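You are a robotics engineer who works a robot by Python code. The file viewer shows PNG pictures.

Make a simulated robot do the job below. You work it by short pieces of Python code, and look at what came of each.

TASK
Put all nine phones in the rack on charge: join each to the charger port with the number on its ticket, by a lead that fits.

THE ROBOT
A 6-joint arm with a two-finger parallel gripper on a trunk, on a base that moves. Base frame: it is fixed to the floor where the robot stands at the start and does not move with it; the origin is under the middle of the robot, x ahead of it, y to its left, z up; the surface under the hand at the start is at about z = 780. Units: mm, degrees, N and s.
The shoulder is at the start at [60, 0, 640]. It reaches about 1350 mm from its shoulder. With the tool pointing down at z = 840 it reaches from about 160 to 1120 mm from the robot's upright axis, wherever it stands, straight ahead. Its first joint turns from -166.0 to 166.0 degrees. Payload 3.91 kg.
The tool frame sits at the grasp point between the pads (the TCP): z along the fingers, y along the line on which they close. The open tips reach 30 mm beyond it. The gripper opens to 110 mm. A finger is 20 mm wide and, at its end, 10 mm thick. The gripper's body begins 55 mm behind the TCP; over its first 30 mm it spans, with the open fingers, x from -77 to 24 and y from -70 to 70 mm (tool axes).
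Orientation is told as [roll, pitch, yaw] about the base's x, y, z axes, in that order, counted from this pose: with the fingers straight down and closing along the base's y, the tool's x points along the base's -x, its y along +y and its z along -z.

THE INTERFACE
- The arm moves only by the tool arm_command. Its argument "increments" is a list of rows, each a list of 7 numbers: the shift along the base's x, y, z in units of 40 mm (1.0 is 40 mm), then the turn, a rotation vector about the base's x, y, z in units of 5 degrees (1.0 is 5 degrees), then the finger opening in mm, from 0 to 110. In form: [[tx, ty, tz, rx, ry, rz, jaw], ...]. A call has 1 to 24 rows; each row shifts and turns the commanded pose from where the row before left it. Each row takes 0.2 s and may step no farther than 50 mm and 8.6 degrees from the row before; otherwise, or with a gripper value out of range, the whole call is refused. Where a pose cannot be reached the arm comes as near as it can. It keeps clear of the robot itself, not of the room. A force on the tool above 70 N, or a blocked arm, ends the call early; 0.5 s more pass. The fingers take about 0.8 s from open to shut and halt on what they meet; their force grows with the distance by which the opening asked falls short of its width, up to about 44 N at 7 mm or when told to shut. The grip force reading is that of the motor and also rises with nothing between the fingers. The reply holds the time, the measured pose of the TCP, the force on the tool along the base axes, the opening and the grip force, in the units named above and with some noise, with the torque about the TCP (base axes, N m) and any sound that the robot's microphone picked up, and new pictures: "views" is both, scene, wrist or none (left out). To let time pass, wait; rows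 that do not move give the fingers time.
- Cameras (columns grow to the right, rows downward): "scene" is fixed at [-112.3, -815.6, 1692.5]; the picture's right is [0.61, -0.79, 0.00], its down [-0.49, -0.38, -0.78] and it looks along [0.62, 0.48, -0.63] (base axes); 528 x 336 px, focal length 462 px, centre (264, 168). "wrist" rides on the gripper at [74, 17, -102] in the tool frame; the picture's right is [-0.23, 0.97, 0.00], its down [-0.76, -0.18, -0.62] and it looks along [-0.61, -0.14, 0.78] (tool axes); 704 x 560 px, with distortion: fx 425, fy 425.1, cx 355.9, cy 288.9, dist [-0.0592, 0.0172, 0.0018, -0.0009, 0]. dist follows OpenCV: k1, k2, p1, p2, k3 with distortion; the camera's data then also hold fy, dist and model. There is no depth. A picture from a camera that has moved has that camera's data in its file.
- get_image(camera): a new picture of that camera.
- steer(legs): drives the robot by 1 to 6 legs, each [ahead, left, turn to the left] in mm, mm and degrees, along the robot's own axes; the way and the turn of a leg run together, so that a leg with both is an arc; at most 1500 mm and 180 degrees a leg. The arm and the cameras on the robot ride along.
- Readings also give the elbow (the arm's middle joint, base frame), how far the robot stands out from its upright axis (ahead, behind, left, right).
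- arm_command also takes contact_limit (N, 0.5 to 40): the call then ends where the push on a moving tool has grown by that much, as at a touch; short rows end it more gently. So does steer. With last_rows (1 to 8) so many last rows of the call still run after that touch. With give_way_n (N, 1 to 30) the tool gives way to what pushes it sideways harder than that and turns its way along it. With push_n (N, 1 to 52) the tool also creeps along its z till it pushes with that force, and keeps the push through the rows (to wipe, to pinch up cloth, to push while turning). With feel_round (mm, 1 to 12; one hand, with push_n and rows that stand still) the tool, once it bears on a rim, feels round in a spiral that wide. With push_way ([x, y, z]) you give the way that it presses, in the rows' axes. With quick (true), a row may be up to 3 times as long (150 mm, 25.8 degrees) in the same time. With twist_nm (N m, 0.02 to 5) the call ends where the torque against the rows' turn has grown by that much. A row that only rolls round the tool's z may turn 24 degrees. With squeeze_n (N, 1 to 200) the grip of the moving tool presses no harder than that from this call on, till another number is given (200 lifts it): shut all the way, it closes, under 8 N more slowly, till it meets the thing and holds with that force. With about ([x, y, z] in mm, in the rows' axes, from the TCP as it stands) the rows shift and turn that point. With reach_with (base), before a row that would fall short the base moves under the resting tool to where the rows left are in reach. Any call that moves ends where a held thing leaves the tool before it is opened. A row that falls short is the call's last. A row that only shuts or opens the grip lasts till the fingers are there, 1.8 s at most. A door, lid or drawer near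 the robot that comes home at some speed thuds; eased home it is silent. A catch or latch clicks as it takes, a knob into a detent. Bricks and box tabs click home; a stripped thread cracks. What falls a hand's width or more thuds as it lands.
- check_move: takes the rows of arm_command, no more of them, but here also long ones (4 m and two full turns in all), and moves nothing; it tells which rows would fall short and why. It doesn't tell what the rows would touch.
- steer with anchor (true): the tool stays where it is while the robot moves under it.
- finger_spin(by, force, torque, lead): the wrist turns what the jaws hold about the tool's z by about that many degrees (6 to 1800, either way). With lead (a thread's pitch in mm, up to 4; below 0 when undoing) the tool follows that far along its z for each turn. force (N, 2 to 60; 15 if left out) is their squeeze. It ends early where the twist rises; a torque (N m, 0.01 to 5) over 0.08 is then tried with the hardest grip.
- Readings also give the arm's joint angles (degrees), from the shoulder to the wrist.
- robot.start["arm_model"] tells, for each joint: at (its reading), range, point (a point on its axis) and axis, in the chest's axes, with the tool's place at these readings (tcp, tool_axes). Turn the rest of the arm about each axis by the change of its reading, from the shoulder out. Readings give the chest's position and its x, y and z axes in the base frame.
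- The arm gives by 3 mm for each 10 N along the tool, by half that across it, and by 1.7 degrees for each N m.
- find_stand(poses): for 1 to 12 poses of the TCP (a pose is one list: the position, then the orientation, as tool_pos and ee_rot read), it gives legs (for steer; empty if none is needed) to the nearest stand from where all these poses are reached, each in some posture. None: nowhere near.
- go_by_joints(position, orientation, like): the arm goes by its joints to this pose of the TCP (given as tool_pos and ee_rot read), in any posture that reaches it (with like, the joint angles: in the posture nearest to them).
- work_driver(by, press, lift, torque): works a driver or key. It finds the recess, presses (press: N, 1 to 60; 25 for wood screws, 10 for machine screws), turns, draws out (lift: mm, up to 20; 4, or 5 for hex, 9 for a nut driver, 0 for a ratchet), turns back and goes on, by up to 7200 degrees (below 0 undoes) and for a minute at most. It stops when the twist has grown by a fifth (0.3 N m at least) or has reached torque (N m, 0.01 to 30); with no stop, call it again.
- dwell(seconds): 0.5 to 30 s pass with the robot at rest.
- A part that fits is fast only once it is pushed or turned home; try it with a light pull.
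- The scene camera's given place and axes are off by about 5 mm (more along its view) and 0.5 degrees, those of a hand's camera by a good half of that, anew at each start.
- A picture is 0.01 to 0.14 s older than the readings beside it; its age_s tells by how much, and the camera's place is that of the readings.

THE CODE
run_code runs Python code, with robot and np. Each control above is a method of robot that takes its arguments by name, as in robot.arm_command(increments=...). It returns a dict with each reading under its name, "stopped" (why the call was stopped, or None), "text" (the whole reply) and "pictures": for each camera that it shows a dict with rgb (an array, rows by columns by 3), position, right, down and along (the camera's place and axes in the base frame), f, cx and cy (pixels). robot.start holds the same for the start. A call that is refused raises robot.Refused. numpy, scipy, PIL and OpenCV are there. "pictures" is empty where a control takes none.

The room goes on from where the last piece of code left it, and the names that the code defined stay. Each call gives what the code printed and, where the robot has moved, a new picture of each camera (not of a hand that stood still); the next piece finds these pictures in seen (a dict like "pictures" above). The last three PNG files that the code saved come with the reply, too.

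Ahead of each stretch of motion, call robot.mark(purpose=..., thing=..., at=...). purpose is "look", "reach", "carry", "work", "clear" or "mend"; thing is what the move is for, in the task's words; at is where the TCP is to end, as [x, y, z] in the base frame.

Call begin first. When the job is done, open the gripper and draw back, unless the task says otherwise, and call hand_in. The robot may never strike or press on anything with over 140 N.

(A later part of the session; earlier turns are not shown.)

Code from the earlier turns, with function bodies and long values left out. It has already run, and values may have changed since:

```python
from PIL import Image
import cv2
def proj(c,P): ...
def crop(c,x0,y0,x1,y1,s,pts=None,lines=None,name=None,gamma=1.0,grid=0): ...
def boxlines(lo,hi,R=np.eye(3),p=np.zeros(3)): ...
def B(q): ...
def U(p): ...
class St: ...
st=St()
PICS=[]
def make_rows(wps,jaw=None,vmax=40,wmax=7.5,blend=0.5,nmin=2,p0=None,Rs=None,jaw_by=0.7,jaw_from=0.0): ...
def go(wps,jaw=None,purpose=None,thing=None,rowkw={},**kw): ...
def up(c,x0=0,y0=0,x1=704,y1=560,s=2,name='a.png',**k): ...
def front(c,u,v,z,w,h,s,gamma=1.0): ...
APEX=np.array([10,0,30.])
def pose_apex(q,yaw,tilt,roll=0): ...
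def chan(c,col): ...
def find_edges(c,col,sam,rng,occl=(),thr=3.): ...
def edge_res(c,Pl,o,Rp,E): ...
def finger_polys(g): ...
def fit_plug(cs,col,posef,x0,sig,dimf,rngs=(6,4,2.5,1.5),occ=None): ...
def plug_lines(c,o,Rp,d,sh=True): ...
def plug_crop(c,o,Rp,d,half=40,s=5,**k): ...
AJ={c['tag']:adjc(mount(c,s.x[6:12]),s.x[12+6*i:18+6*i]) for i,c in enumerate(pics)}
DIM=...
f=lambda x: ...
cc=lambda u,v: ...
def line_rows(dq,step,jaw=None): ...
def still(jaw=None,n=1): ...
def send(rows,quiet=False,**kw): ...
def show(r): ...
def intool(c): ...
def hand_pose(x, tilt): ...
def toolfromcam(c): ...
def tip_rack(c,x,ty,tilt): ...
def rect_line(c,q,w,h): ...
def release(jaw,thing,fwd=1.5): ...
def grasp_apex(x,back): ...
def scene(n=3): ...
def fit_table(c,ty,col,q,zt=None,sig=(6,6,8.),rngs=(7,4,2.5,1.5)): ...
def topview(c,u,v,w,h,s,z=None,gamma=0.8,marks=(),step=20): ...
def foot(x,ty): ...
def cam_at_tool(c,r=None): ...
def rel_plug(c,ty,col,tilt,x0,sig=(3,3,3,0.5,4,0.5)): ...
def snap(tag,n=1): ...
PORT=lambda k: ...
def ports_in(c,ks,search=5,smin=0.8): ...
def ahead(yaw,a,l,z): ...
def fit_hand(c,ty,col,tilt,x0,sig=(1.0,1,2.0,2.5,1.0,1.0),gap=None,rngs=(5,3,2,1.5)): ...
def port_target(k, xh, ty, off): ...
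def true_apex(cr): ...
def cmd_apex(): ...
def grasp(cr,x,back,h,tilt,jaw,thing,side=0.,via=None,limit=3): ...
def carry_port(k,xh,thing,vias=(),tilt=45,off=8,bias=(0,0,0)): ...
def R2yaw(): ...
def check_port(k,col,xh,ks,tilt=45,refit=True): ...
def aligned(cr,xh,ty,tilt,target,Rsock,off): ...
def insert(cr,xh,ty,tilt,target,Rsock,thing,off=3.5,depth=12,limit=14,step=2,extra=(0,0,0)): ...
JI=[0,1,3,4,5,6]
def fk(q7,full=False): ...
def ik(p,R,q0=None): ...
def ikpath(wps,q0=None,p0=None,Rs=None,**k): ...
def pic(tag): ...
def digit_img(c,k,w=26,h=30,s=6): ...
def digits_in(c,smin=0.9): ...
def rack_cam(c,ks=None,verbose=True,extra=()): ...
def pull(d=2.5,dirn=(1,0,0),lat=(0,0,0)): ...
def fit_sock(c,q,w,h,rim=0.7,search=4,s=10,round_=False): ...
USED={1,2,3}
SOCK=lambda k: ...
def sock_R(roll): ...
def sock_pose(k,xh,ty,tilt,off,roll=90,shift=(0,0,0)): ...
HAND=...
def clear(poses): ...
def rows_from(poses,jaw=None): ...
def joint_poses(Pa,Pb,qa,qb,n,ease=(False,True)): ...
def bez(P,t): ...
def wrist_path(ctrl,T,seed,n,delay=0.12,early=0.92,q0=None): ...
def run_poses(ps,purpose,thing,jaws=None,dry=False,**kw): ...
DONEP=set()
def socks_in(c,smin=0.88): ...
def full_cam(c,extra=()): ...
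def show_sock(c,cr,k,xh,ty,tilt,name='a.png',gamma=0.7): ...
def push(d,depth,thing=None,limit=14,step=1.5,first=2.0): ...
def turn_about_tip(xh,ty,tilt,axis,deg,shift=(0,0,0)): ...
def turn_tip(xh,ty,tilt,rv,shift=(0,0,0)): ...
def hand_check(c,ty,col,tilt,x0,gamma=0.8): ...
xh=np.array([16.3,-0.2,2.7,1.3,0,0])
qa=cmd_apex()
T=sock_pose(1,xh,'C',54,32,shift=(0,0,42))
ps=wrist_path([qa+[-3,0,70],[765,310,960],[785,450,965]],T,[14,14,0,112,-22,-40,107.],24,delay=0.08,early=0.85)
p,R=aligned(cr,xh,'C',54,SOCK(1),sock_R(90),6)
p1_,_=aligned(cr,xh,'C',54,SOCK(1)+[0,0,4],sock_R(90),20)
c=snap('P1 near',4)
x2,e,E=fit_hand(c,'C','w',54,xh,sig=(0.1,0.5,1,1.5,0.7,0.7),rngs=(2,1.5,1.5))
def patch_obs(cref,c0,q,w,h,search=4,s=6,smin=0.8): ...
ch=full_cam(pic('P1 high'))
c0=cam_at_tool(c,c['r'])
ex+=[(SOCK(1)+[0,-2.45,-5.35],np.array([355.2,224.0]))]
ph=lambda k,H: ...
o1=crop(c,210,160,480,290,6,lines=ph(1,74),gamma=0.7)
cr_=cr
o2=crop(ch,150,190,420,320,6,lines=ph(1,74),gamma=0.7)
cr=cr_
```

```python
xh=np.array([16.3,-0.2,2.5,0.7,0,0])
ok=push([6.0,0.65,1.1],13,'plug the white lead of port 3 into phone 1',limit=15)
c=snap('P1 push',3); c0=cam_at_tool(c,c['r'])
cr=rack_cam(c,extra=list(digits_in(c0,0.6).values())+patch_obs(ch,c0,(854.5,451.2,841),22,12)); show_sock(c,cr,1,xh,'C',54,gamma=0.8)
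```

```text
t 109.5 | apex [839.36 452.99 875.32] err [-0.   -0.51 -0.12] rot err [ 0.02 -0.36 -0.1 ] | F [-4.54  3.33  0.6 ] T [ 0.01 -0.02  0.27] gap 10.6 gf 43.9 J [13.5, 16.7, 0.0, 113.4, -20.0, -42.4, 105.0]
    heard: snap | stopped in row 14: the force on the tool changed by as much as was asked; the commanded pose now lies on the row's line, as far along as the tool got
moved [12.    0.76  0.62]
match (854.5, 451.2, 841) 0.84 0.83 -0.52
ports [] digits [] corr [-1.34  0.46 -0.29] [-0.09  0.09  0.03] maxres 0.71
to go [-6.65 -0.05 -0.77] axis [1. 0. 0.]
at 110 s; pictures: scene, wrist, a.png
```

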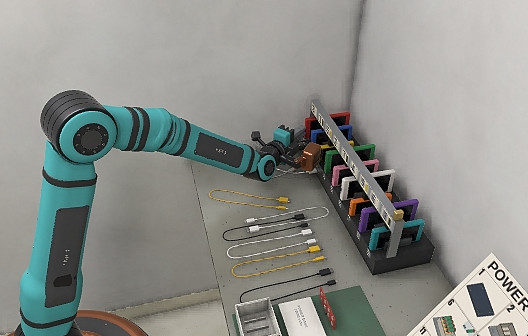

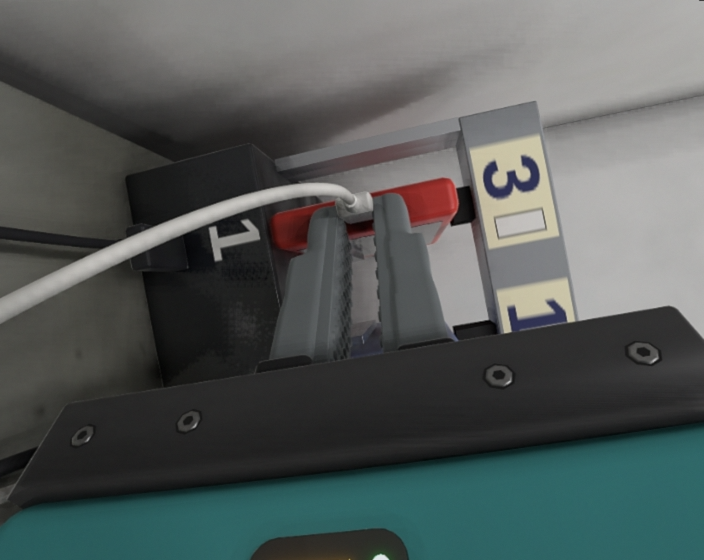

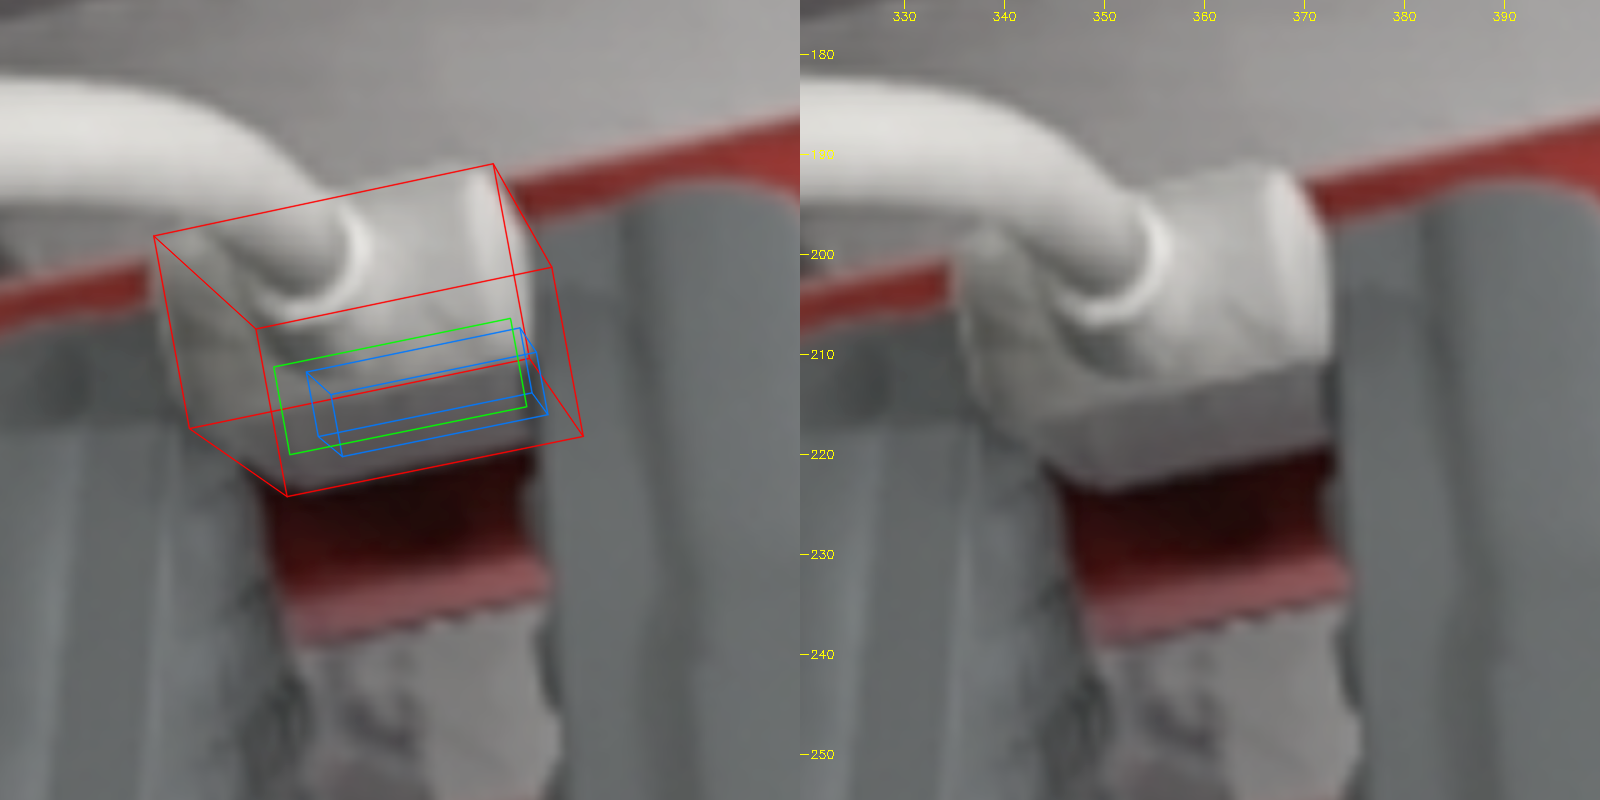

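```python
robot.mark(purpose='work',thing='light pull on the plug in phone 1',at=[float(a) for a in st.p])
assert pull(2.8); DONEP.add(1)
xy,e,L=fit_table(full_cam(pic('w3s pre')),'A','y',[732,233,-23],zt=779.5); print(xy,e)
robot.mark(purpose='clear',thing='white lead in phone 1',at=[float(a) for a in st.p])
send(line_rows([1.5,0,0],3)+still(21,1),quiet=True)
qa=cmd_apex(); g=grasp_apex(xy,19)
T=pose_apex(g+ahead(xy[2],-8,0,28),xy[2],45)
print(ik(*T,np.array([15,6,0,118,-60,30,88.])))
p_out=(st.p+B([-14,-13,0]),st.R.copy()); 
p0s,R0s=st.p.copy(),st.R.copy(); st.p=p_out[0]
ps=wrist_path([qa+[-40,-30,40],[760,380,975],[720,260,940]],T,[15,6,0,118,-60,40,88.],22,delay=0.15,early=0.95)
st.p=p0s
ps=[(st.p+B([-5,-4.5,0]),st.R),p_out]+ps
print(np.array([U(p+R@APEX) for p,R in ps])[::3])
r=run_poses(ps,'reach','big plug of the left yellow lead',dry=True)
```

```text
t 110.2 | apex [839.41 452.96 875.39] err [ 2.8  -0.31  0.03] rot err [ 0.04 -0.22 -0.2 ] | F [ 3.25  1.34 -0.5 ] T [-0.05  0.01 -0.03] gap 10.6 gf 44.2 J [13.5, 16.6, 0.0, 113.4, -20.1, -42.2, 105.1]
    mean force: [2.48, -0.23, -1.06]
pull moved [ 0.05 -0.03  0.07]
sockets [7]
ports [5, 6] digits [1, 2, 5, 6] corr [0.63 0.27 0.44] [0.17 0.04 0.28] maxres 0.37
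[733.15 232.11 -25.01] (0.27, 167)
[  9.2    4.65   0.   116.76 -55.96  42.97  90.48]
from [ 14.    15.49 115.38 -20.55 -42.75 105.4 ] to [  9.2    4.65 116.76 -55.96  42.97  90.48]
[[833.02 448.83 875.27]
 [818.23 436.19 884.14]
 [803.9  422.78 904.48]
 [783.68 396.4  925.72]
 [760.3  356.07 934.62]
 [738.07 309.45 920.26]
 [721.2  270.34 882.41]
 [711.59 248.75 834.37]]
max step 16.930670695298346 7.585188927339297 24
max u, max v, min z: {'body': (786, 409, 823), 'brown': (847, 333, 839), 'cam': (698, 445, 833), 'block': (796, 367, 859), 'fing': (845, 449, 808), 'wrist': (739, 378, 825)}
every row is in reach
at 111 s; pictures: scene, wrist
```

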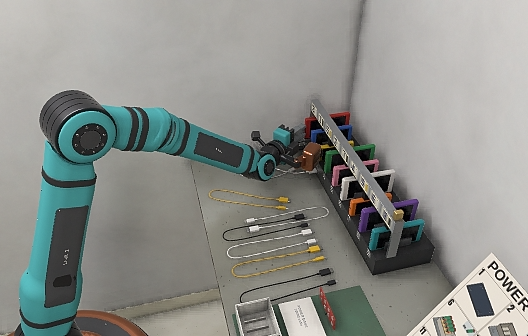

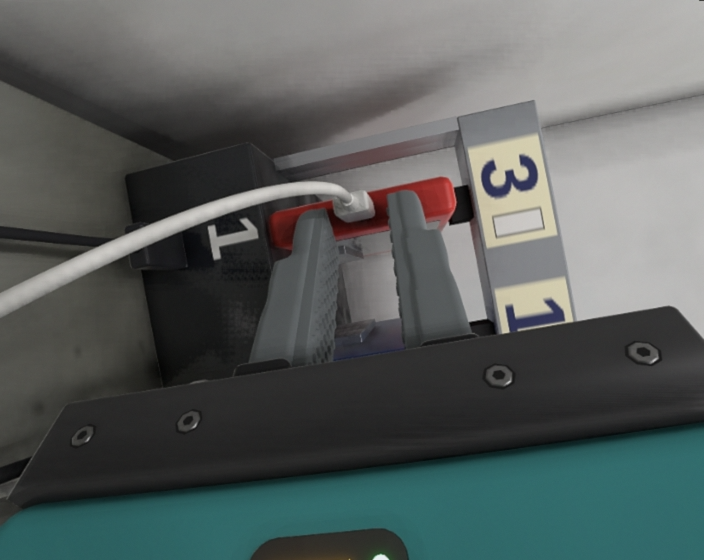

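```python
r=run_poses(ps,'reach','big plug of the left yellow lead',jaws=[21]*12+[24]*12)
c=snap('y2A pre',3); cr=full_cam(c)
x,e,L=fit_table(cr,'A','y',xy,zt=779.5); print(x,e,true_apex(cr))
crop(scene(),190,100,350,220,8,name='b.png')
```

```text
max step 16.930670695298346 7.585188927339297 24
max u, max v, min z: {'body': (786, 409, 823), 'brown': (847, 333, 839), 'cam': (698, 445, 833), 'block': (796, 367, 859), 'fing': (845, 449, 808), 'wrist': (739, 378, 825)}
every row is in reach
t 116.7 | apex [710.58 243.02 807.22] err [ 1.93 -0.44 -0.38] rot err [-0.13  0.06 -0.03] | F [-0.34 -0.38 -0.7 ] T [0.   0.   0.01] gap 23.8 gf 0.0 J [9.4, 4.3, 0.0, 116.9, -55.9, 42.9, 90.2]
sockets []
ports [4, 6] digits [3, 4, 6, 8, 9] corr [-0.03  1.73  0.98] [ 0.19 -0.15  0.22] maxres 0.17
[732.7  232.07 -24.87] (0.14, 89) [710.65 244.9  808.21]
at 117 s; pictures: scene, wrist, b.png
```

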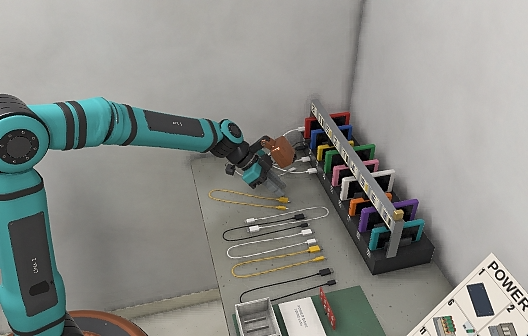

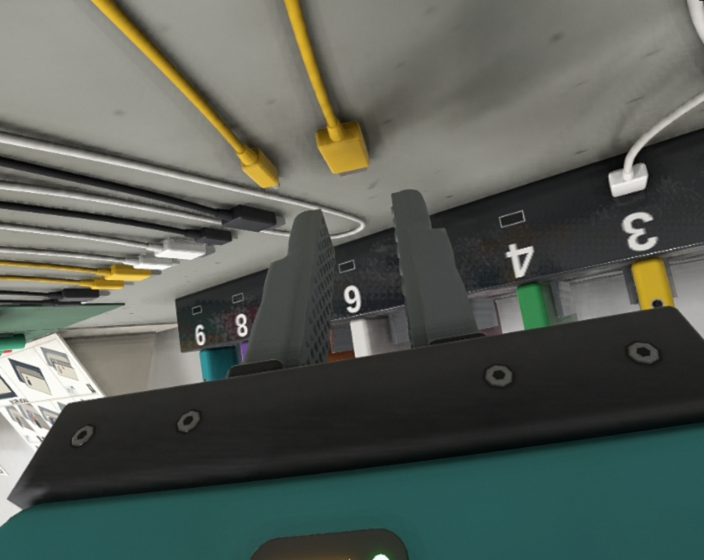

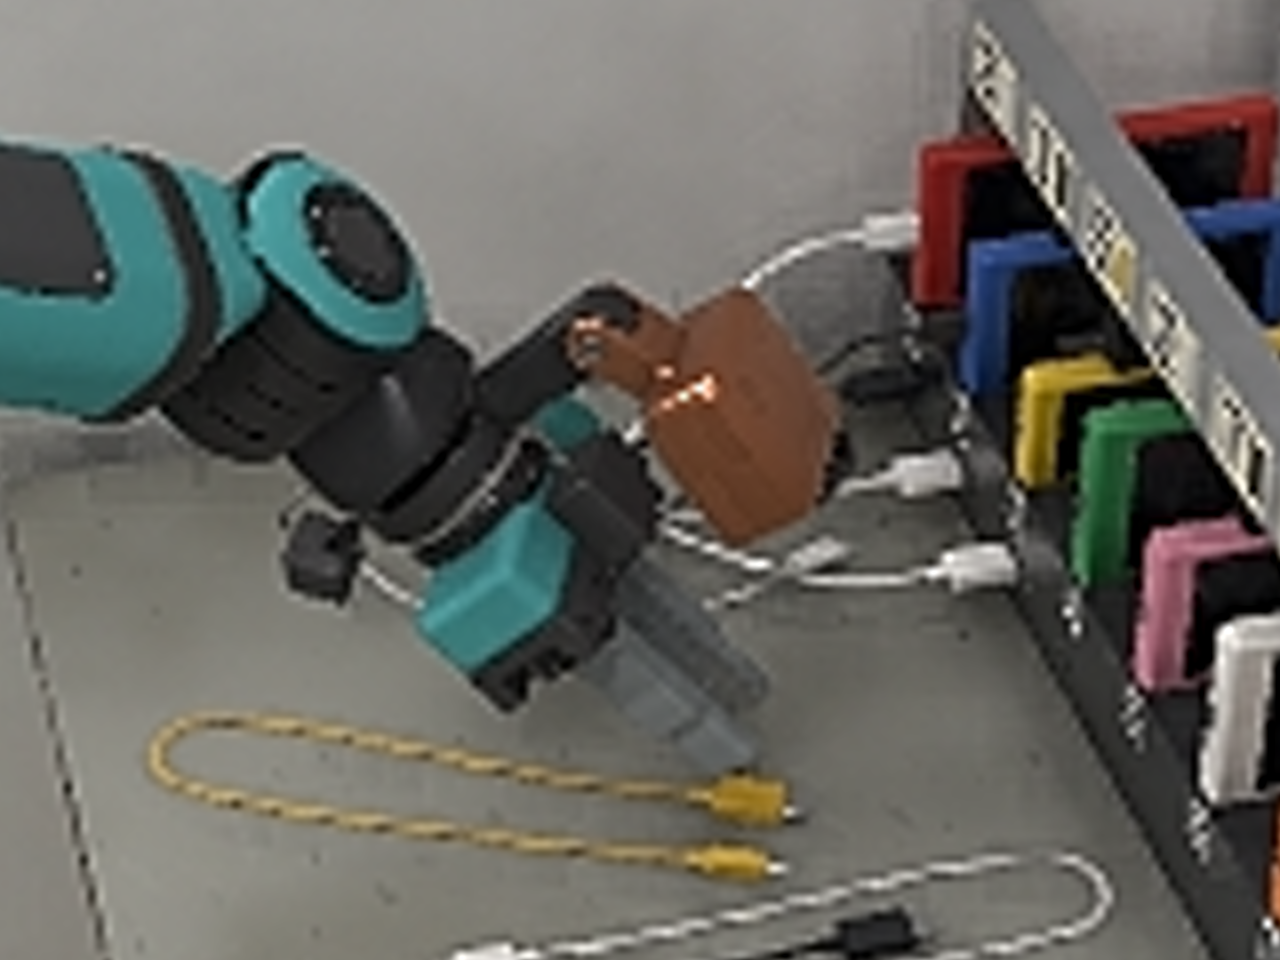

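```python
r=grasp(cr,x,18.5,1.8,45,24,'big plug of the left yellow lead')
r=send(still(0,2))
c=snap('y2A grip',3)
xh=hand_check(c,'A','y',45,[18.5,-0.1,2,0,0,0])
assert 14<r['finger_gap']<15.3
xh[4]*=0.5; xh[3]*=0.5
r=carry_port(5,xh,'big plug of the left yellow lead to port 5',vias=[pose_apex([780,222,800],-8,45)],bias=(0,-0.8,0))
c,cr,xh2,d=check_port(5,'y',xh,None)
```

```text
t 118.5 | apex [713.98 237.38 782.39] err [ 0.11 -1.04  1.73] rot err [-0.02  0.12 -0.2 ] | F [-0.16 -0.62  0.9 ] T [0.02 0.03 0.  ] gap 23.8 gf 0.0 J [10.1, 5.7, 0.0, 118.3, -58.5, 40.9, 93.2]
t 119.2 | apex [716.64 237.61 781.59] err [ 2.79 -0.76  0.93] rot err [-0.09  0.15 -0.28] | F [-0.19 -0.9   0.3 ] T [-0.01 -0.01  0.  ] gap 14.5 gf 43.9 J [10.1, 5.8, 0.0, 118.2, -58.4, 40.9, 93.2]
    mean force: [-0.57, -0.08, 0.87]
hand [18.49 -0.03  1.58 -0.1   1.26  0.15] (0.12, 43)
t 122.1 | apex [822.37 201.36 799.64] err [ 2.5  -1.07  2.9 ] rot err [ 0.21 -0.1  -0.29] | F [-0.2 -0.4  1.1] T [-0.02 -0.02  0.03] gap 14.5 gf 44.0 J [22.3, 9.3, 0.0, 111.8, -36.2, 18.1, 46.0]
ports [4, 7] digits [4, 6, 7] corr [ 0.75  0.58 -0.64] [ 0.18 -0.05  0.18] maxres 0.24
hand [18.47 -0.01  1.59  0.09  1.14  0.1 ] (0.15, 44)
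to go [ 4.7   1.17 -2.38]
at 122 s; pictures: scene, wrist, a.png
```

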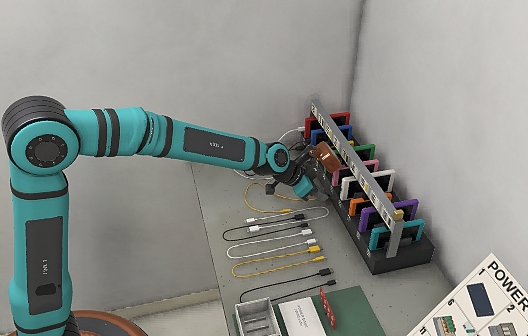

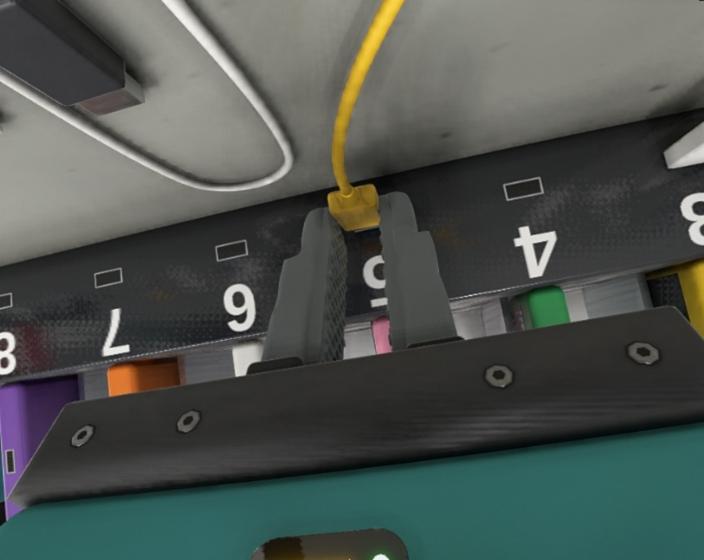

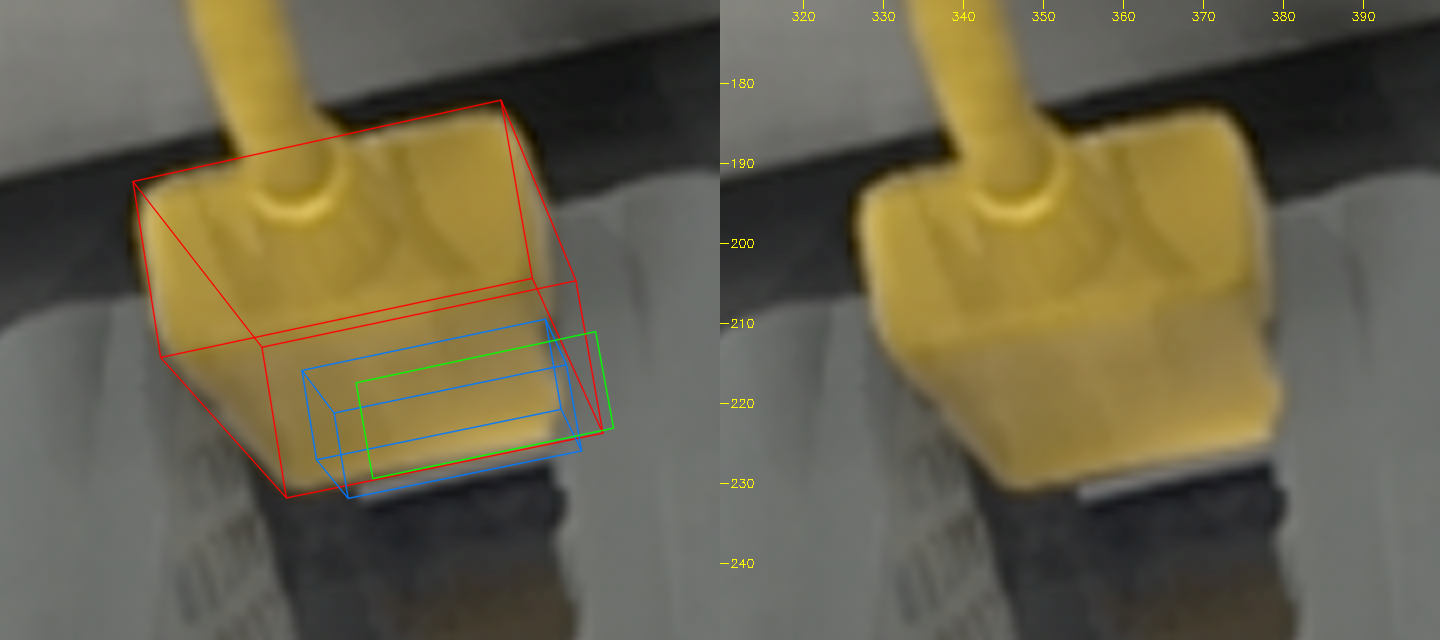

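```python
def servo_port(k,col,xh,d,thing,tol=0.55):
    robot.mark(purpose='work',thing=thing,at=[float(a) for a in st.p+B(d+[8,0,0])])
    if max(abs(d[1]),abs(d[2]))>1.3:
        r=send(line_rows([max(d[0]-4,0.0),d[1],d[2]],2.5))
        c,cr,xh,d=check_port(k,col,xh,None,refit=False)
    if max(abs(d[1]),abs(d[2]))>2.0 or d[0]<1.5: return False
    ok=push(d,15,limit=15,step=2,first=min(2.0,d[0]-1.5))
    c=snap('port %d push'%k,3); cr=rack_cam(c); print('snap' if ok else 'NO SNAP','to go',PORT(k)-tip_rack(cr,xh,'A',45)[0])
    return ok
ok=servo_port(5,'y',xh2,d,'push the left yellow lead into port 5')
```

```text
t 122.8 | apex [821.91 202.42 795.57] err [ 1.5  -1.35  1.28] rot err [ 0.43  0.2  -0.08] | F [ 0.3  0.6 -0.9] T [0.01 0.01 0.05] gap 14.5 gf 44.3 J [22.1, 9.4, 0.0, 112.0, -36.9, 18.0, 46.9]
ports [4, 6, 7] digits [4, 6, 7] corr [0.51 1.01 0.96] [ 0.04 -0.13  0.05] maxres 0.33
to go [ 5.34 -0.24  0.17]
t 125.5 | apex [834.88 202.22 794.69] err [-0.01 -1.03  0.2 ] rot err [ 0.14  0.1  -0.36] | F [-2.58 -0.57  2.7 ] T [-0.05 -0.05 -0.05] gap 14.5 gf 44.3 J [22.3, 10.5, 0.0, 110.5, -36.2, 18.3, 46.0]
    heard: snap | stopped in row 11: the force on the tool changed by as much as was asked; the commanded pose now lies on the row's line, as far along as the tool got
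moved [12.97 -0.2  -0.88]
ports [4] digits [4, 6, 7] corr [0.34 1.67 1.86] [ 0.09 -0.07  0.18] maxres 0.3
snap to go [-7.44 -0.7   0.14]
at 126 s; pictures: scene, wrist, a.png
```

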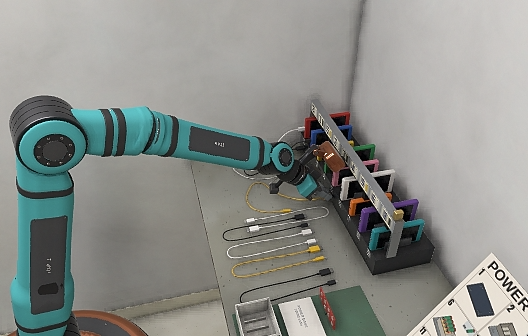

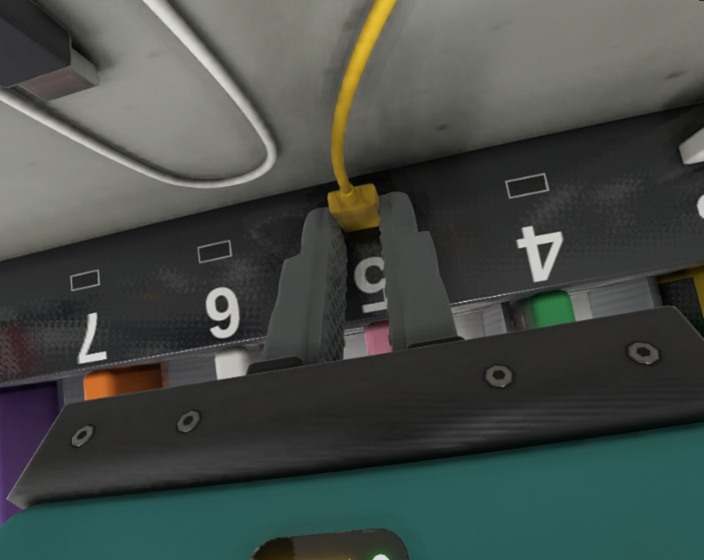

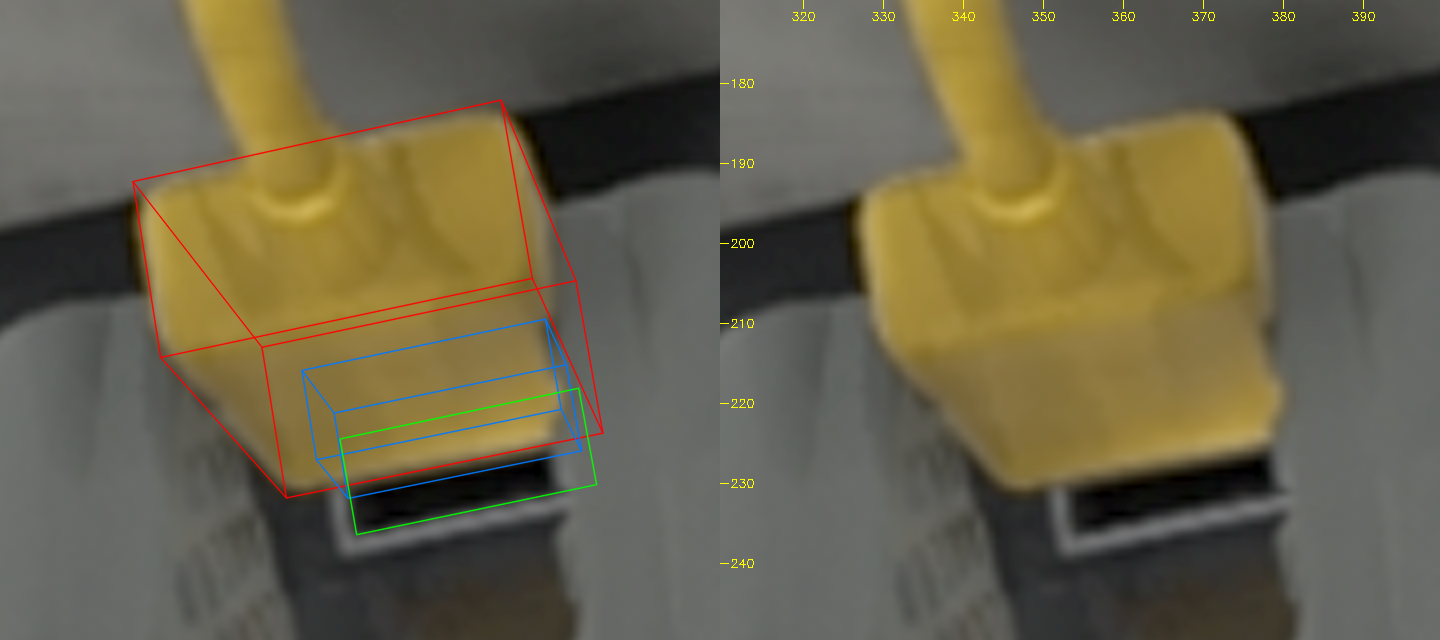

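```python
robot.mark(purpose='work',thing='light pull on the yellow plug in port 5',at=[float(a) for a in st.p])
assert pull(); USED.add(5)
release(25,'left yellow lead in port 5',fwd=1.6)
wps=[pose_apex([812,203,822],0,44),pose_apex([760,200,890],15,25),pose_apex([720,215,930],50,8)]
_,ps=make_rows(wps,vmax=30,wmax=7,blend=1.2); print(ikpath(wps)[::3][:,JI])
r=run_poses(ps,'reach','big plug of the reversed white lead')
c=snap('over',3); co=cam_at_tool(c,c['r'])
Image.fromarray(topview(co,700,310,420,340,4,step=20,gamma=0.9)).save('a.png')
```

```text
t 126.4 | apex [834.83 202.31 794.57] err [ 2.29 -0.52 -0.08] rot err [-0.  -0.2 -0.1] | F [ 5.7  -2.71  2.4 ] T [-0.04 -0.26 -0.1 ] gap 14.5 gf 44.2 J [22.2, 10.4, 0.0, 110.7, -37.4, 18.1, 47.0]
    mean force: [1.32, -4.56, 2.27]
pull moved [-0.05  0.09 -0.13]
[[ 22.08   9.75 110.53 -34.16  19.27  43.67]
 [ 23.86   5.86 104.58  -2.98  39.     4.47]
 [ 24.49   6.38  98.08   4.55  57.61 -18.06]
 [ 23.59   8.02  93.     5.09  71.28 -35.37]]
max step 25.404432330576178 6.90644060589967 12
max u, max v, min z: {'body': (792, 265, 853), 'brown': (862, 325, 919), 'cam': (698, 236, 829), 'block': (805, 260, 891), 'fing': (842, 243, 803), 'wrist': (761, 254, 894)}
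every row is in reach
t 130.5 | apex [720.49 215.87 931.5 ] err [0.5  0.87 1.5 ] rot err [ 0.  -0.  -0.1] | F [0.33 0.88 0.4 ] T [-0.04 -0.   -0.01] gap 24.9 gf 0.0 J [23.5, 7.8, 0.0, 92.4, 4.9, 73.2, -37.3]
at 131 s; pictures: scene, wrist, a.png
```

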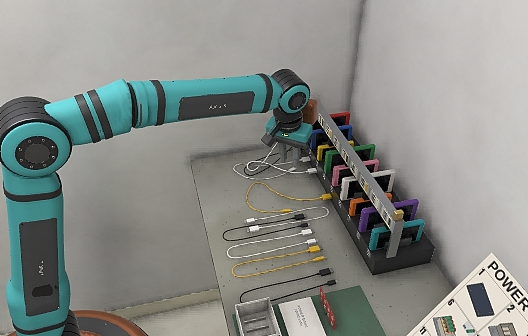

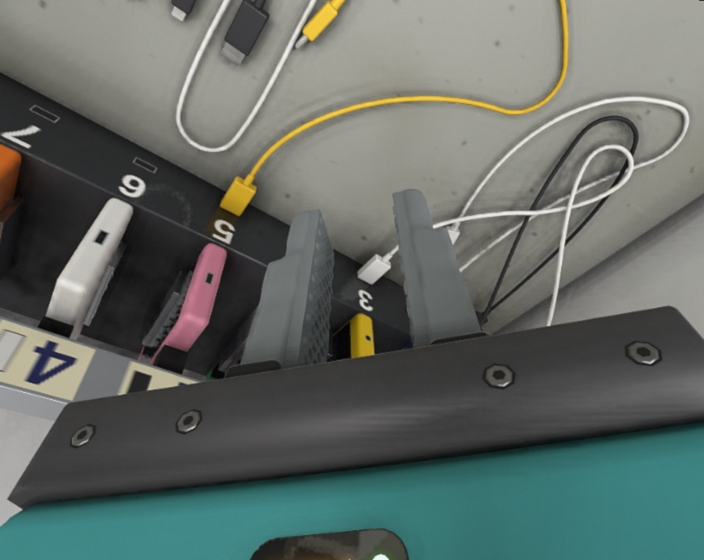

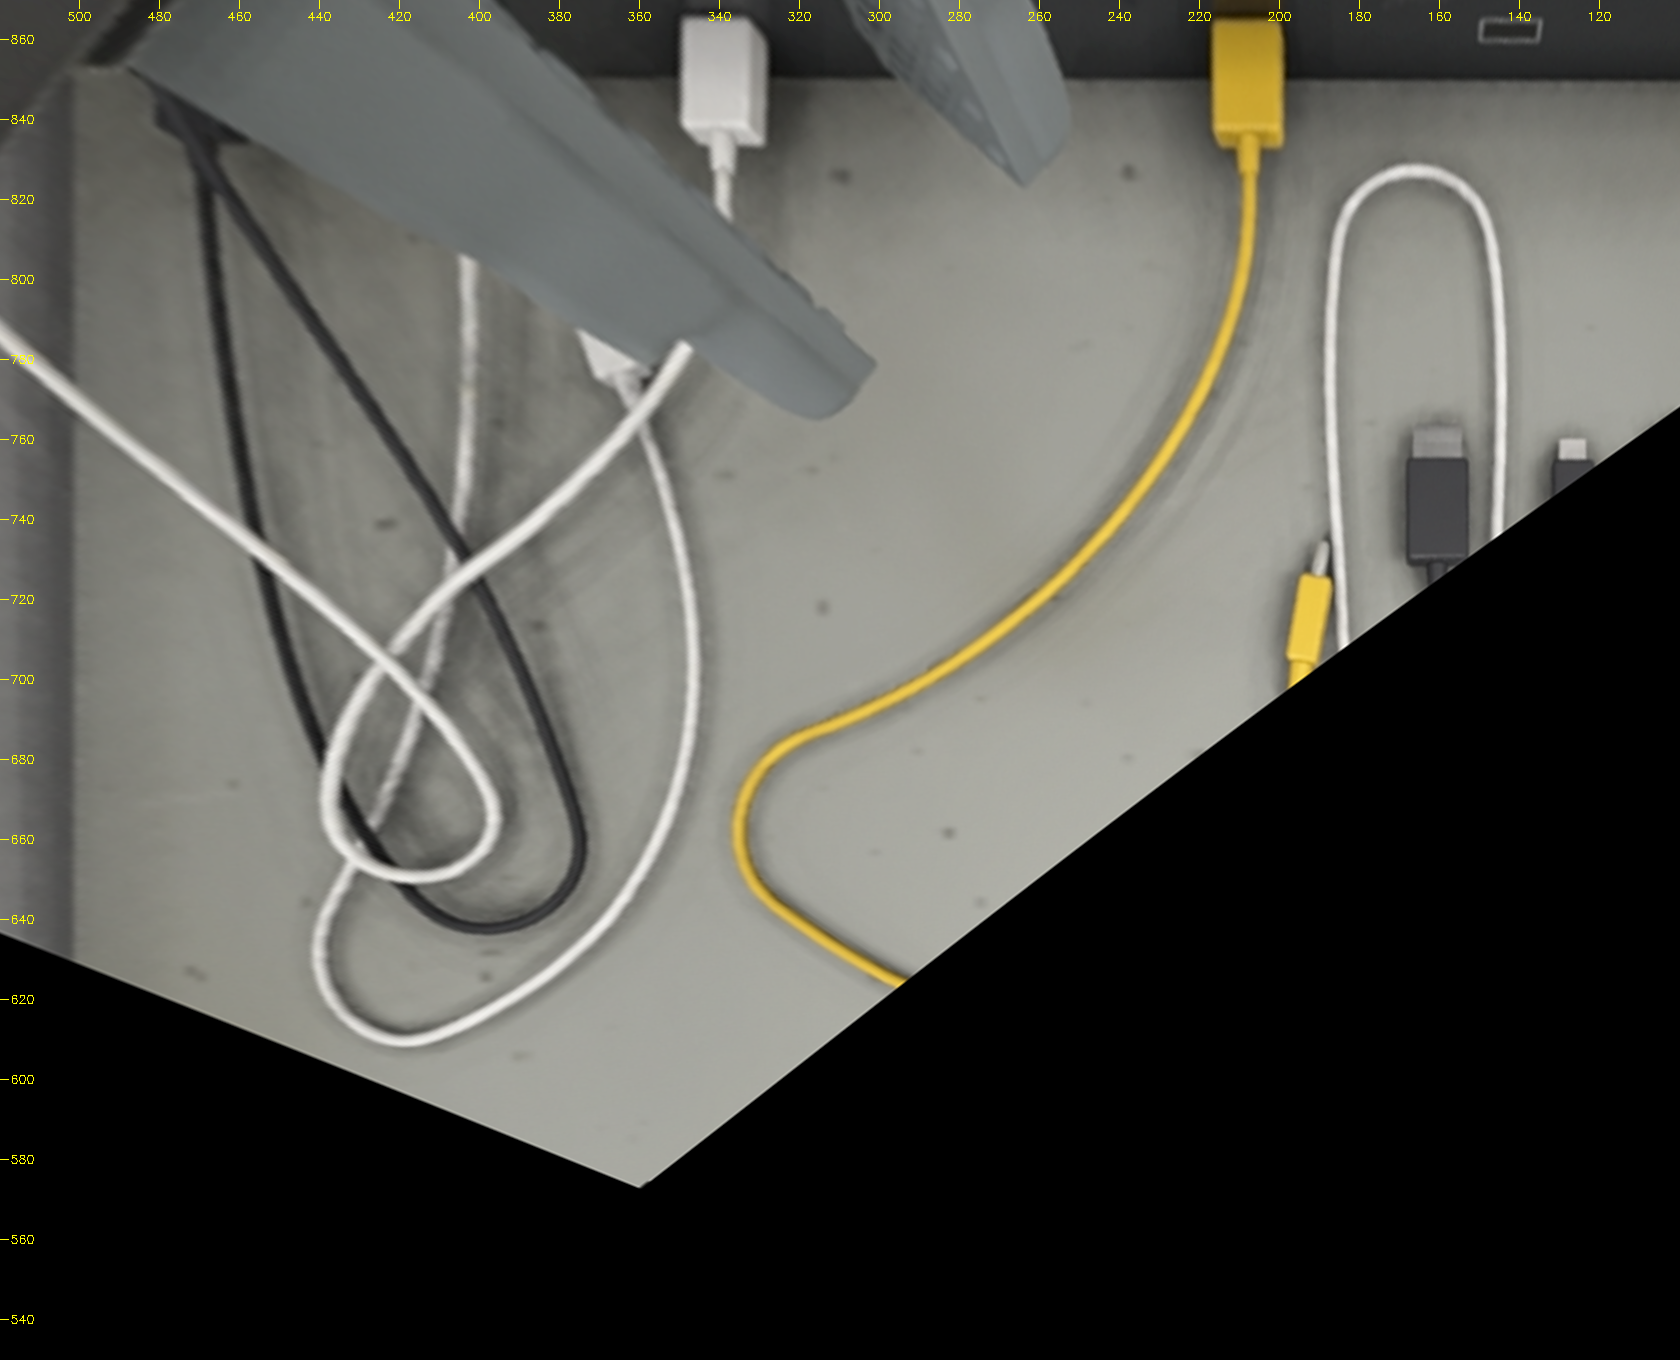

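```python
xw,e,L=fit_table(AJ['start'],'C','w',[596,181,180],zt=779); print('w2s',xw,e)
xa,e,L=fit_table(AJ['start'],'A','w',[595,147,180],zt=779,sig=(3,5,3)); print('w2A',xa,e)
g=grasp_apex((595.5,146.5,180),18.5)
wps=[pose_apex([670,180,915],110,15),pose_apex([635,150,860],160,38),pose_apex(g+[8,0,28],174,45)]
_,ps=make_rows(wps,vmax=30,wmax=7.5,blend=1.5); print(ikpath(wps)[::4][:,JI],ik(*pose_apex(g+[0,0,3],174,45),ikpath(wps)[-1])[JI])
r=run_poses(ps,'reach','big plug of the reversed white lead',jaws=[22]*len(ps))
c=snap('w2A pre',3); cr=cam_at_tool(c,c['r'])
x,e,L=fit_table(cr,'A','w',[595.5,146.5,180],zt=779.5); print(x,e)
xs,e,L2=fit_table(cr,'C','w',xw,zt=779.5); print(xs,e)
up(c,150,0,600,300,3.5,name='a.png',gamma=0.8,lines=L+L2)
```

```text
w2s [596.72 180.79 180.29] (0.17, 53)
w2A [596.37 146.44 180.8 ] (0.2, 47)
[[  23.67    8.03   92.72    5.57   72.96  -40.42]
 [  26.45    6.34   95.73   11.67   75.14  -73.04]
 [  28.9     5.84   97.61   15.39   80.78 -105.73]
 [  31.59   10.47   96.95   18.67   94.15 -134.74]
 [  31.04   16.06   97.47   13.29  105.46 -160.97]] [  29.82   18.55  101.16    9.72  104.3  -168.02]
max step 20.29569774475022 7.557202218999914 19
max u, max v, min z: {'body': (772, 262, 858), 'brown': (815, 325, 924), 'cam': (793, 170, 833), 'block': (758, 258, 895), 'fing': (746, 241, 808), 'wrist': (831, 251, 898)}
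would fall short: row 17, 18, 19 (row 17: the arm would meet the robot's body; short by 11.0 mm and 4.0 degrees; no clear posture reaches the last pose from here; it does with the base 0.0 mm ahead and -200.0 to the left; it does with the tool turned by [-2.0, -13.0, -7.0] degrees about the base axes; with reach_with the robot looks for a place from which the rows are in reach)
numpy/_core/fromnumeric.py:3860: RuntimeWarning: Mean of empty slice.
  return _methods._mean(a, axis=axis, dtype=dtype,
numpy/_core/_methods.py:144: RuntimeWarning: invalid value encountered in scalar divide
  ret = ret.dtype.type(ret / rcount)
[595.5 146.5 180. ] (nan, 0)
[596.72 180.79 180.29] (nan, 0)
at 131 s; pictures: scene, wrist, a.png
```

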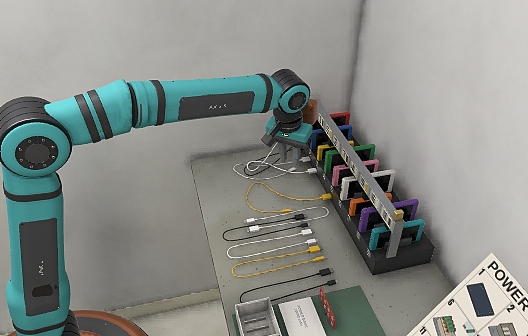

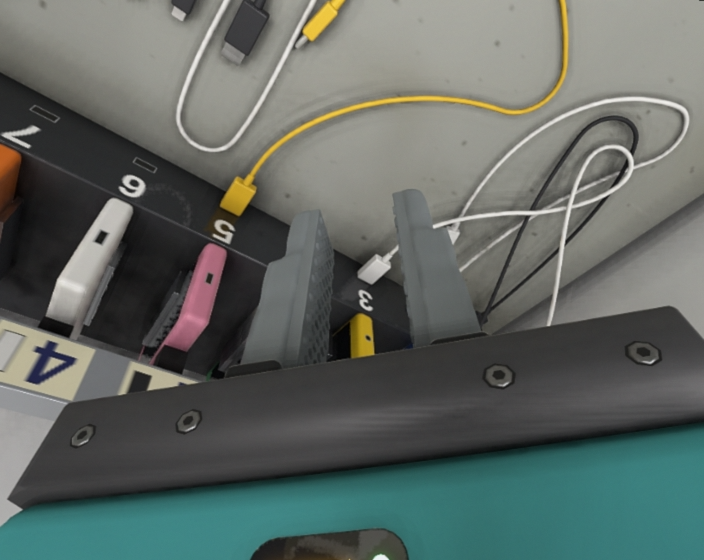

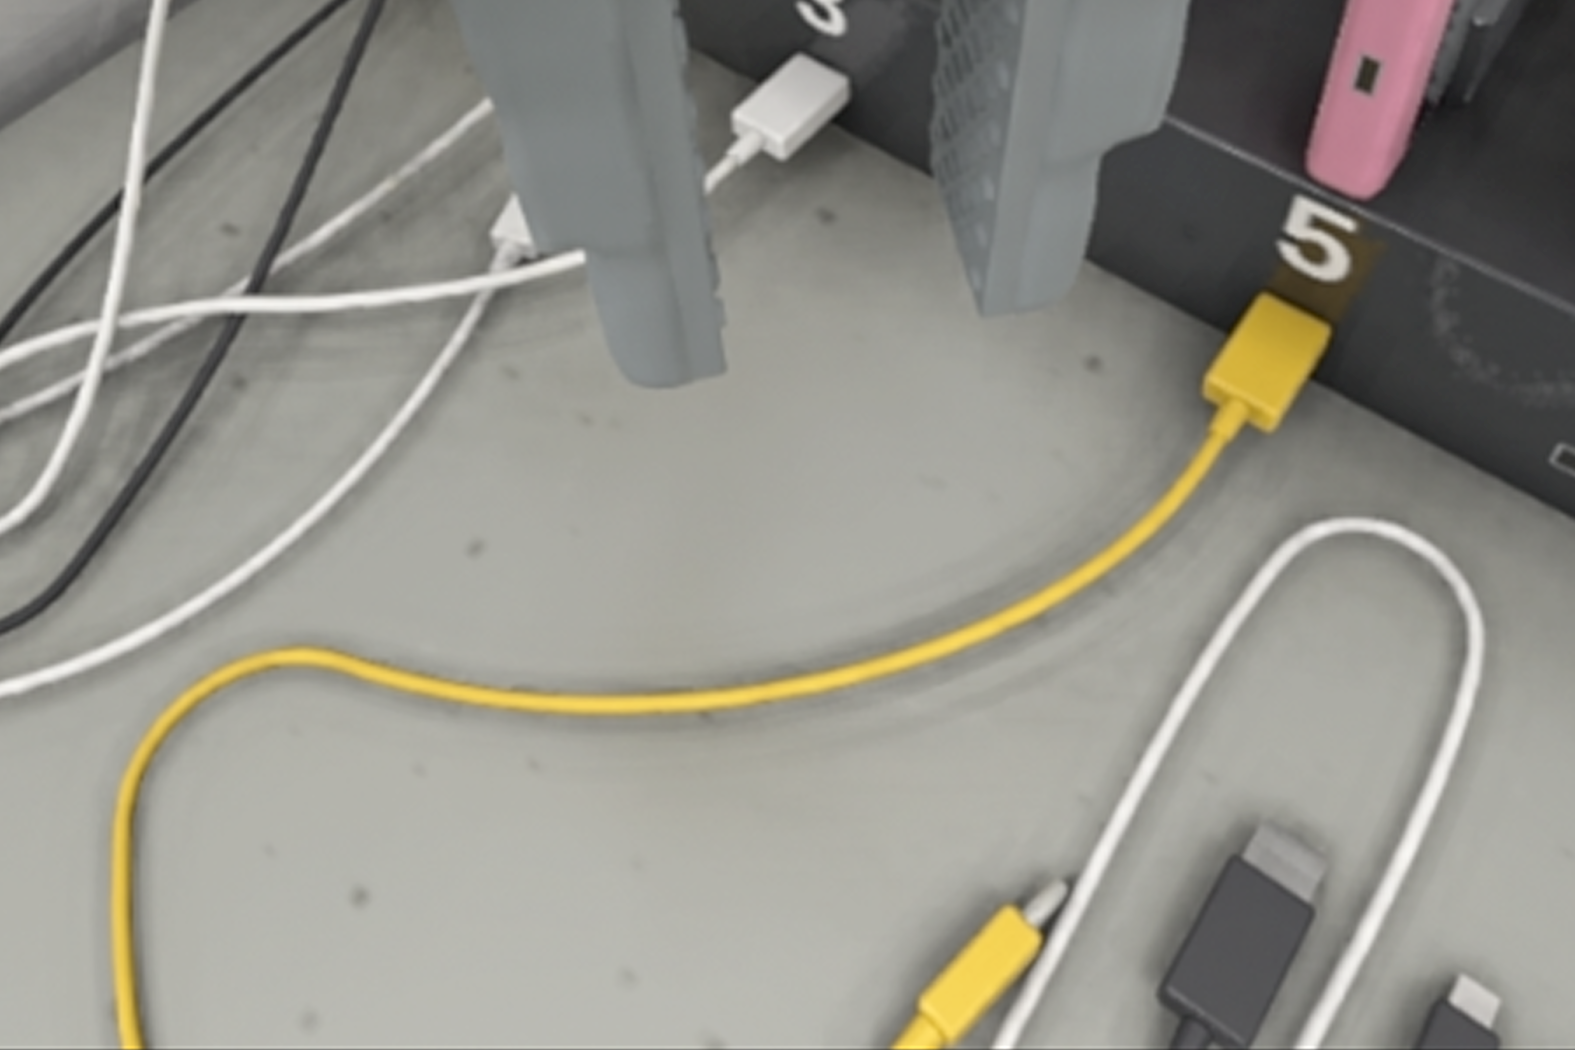

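```python
import inspect, time
names=['pose_apex','apex','cmd_apex','true_apex','ahead','grasp_apex','make_rows','go','send','line_rows','still','run_poses','wrist_path','ik','fk','ikpath','snap','pic','scene','cam_at_tool','rack_cam','full_cam','fit_table','grasp','hand_check','fit_hand','carry_port','check_port','servo_port','pull','release','sock_pose','sock_R','aligned','show_sock','push','turn_tip','tip_rack','topview','foot','crop','up']
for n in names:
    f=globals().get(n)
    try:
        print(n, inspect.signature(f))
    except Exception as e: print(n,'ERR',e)
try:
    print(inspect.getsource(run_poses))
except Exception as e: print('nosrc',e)
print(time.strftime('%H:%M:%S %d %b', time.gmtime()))
print(st.keys(), DIM)
scene(4)
```

```text
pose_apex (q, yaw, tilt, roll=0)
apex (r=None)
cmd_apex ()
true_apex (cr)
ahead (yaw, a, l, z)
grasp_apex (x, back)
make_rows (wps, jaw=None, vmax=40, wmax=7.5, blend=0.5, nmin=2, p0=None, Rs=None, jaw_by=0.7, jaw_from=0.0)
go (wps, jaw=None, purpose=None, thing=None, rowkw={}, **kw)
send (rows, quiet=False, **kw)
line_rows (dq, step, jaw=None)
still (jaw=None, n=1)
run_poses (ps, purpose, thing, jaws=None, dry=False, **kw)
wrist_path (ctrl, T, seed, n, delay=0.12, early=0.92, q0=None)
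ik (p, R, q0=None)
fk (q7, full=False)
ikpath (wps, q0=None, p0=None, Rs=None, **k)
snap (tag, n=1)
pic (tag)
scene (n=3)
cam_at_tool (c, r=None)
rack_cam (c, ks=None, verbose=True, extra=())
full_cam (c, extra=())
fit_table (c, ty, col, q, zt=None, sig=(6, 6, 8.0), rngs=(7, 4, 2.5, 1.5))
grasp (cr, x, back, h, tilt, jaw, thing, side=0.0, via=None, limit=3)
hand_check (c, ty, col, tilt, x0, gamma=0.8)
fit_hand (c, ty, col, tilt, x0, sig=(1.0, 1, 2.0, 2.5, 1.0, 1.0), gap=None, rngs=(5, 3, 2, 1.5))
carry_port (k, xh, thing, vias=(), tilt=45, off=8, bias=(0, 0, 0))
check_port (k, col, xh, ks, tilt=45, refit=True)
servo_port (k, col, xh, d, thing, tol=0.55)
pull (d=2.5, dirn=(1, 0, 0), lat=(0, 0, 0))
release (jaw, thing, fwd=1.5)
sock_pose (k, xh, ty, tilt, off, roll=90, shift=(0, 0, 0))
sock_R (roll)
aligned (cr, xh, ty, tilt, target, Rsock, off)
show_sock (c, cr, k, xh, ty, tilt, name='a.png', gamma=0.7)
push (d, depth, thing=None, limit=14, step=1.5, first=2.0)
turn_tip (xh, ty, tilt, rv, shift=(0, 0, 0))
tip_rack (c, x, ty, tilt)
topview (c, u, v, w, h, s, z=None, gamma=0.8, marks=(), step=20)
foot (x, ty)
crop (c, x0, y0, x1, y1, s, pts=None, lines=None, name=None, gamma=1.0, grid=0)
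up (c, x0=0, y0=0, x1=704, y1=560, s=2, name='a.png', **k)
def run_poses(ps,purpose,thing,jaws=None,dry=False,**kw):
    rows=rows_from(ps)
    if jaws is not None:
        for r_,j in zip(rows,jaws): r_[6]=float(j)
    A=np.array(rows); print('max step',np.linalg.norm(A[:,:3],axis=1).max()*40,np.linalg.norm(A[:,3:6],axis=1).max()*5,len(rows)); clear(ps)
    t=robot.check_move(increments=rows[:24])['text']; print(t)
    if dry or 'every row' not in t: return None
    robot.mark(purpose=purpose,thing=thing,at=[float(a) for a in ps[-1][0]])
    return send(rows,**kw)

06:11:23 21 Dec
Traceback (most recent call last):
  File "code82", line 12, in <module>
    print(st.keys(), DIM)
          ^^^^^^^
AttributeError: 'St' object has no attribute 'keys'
at 131 s; pictures: none, as the robot has not moved
```

```python
scene(4)
```

```text
at 131 s; pictures: none, as the robot has not moved
```

```python
print({k:np.round(v,0).tolist() for k,v in HAND.items()} if sum(len(v) for v in HAND.values())<80 else {k:(v.min(0),v.max(0)) for k,v in HAND.items()}, APEX)
S=scene(6)
crop(S,0,0,528,336,3,name='s.png')
c=snap('rest',3); up(c,s=2,name='a.png')
print([p['tag'] for p in PICS])
```

```text
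{'body': (array([-24., -52., -92.]), array([ 24.,  52., -55.])), 'brown': (array([-117.,  -36., -110.]), array([-76.,  36., -47.])), 'cam': (array([  68.,    2., -128.]), array([100.,  32., -92.])), 'block': (array([-48., -16., -98.]), array([-24.,  16., -60.])), 'fing': (array([-10., -20., -55.]), array([10., 20., 30.])), 'wrist': (array([ -50.,  -50., -255.]), array([  50.,   50., -110.]))} [10.  0. 30.]
['start', 'look1', 'k2A pre', 'k2A pre2', 'k2A low', 'k2A grip', 'k2A preins', 'k2A touch', 'k2A push', 'k2A push2', 'k2A push3', 'w4A pre', 'w4A low', 'w4A grip', 'w4A preins', 'w4A push', 'w3A pre', 'w3A grip', 'preins 3', 'w3A push', 'w3A push2', 'w3A push3', 'reseat pre', 'reseat push', 'reseat 2', 'k2s pre', 'k2s grip', 'P2 pre', 'P2 near', 'P2 push', 'P2 rolled', 'P2 press', 'P2 yawed', 'P2 push2', 'w3s pre', 'w3s grip', 'P1 high', 'P1 near', 'P1 push', 'y2A pre', 'y2A grip', 'preins 5', 'preins 5', 'port 5 push', 'over', 'w2A pre', 'rest']
at 131 s; pictures: s.png, a.png
```

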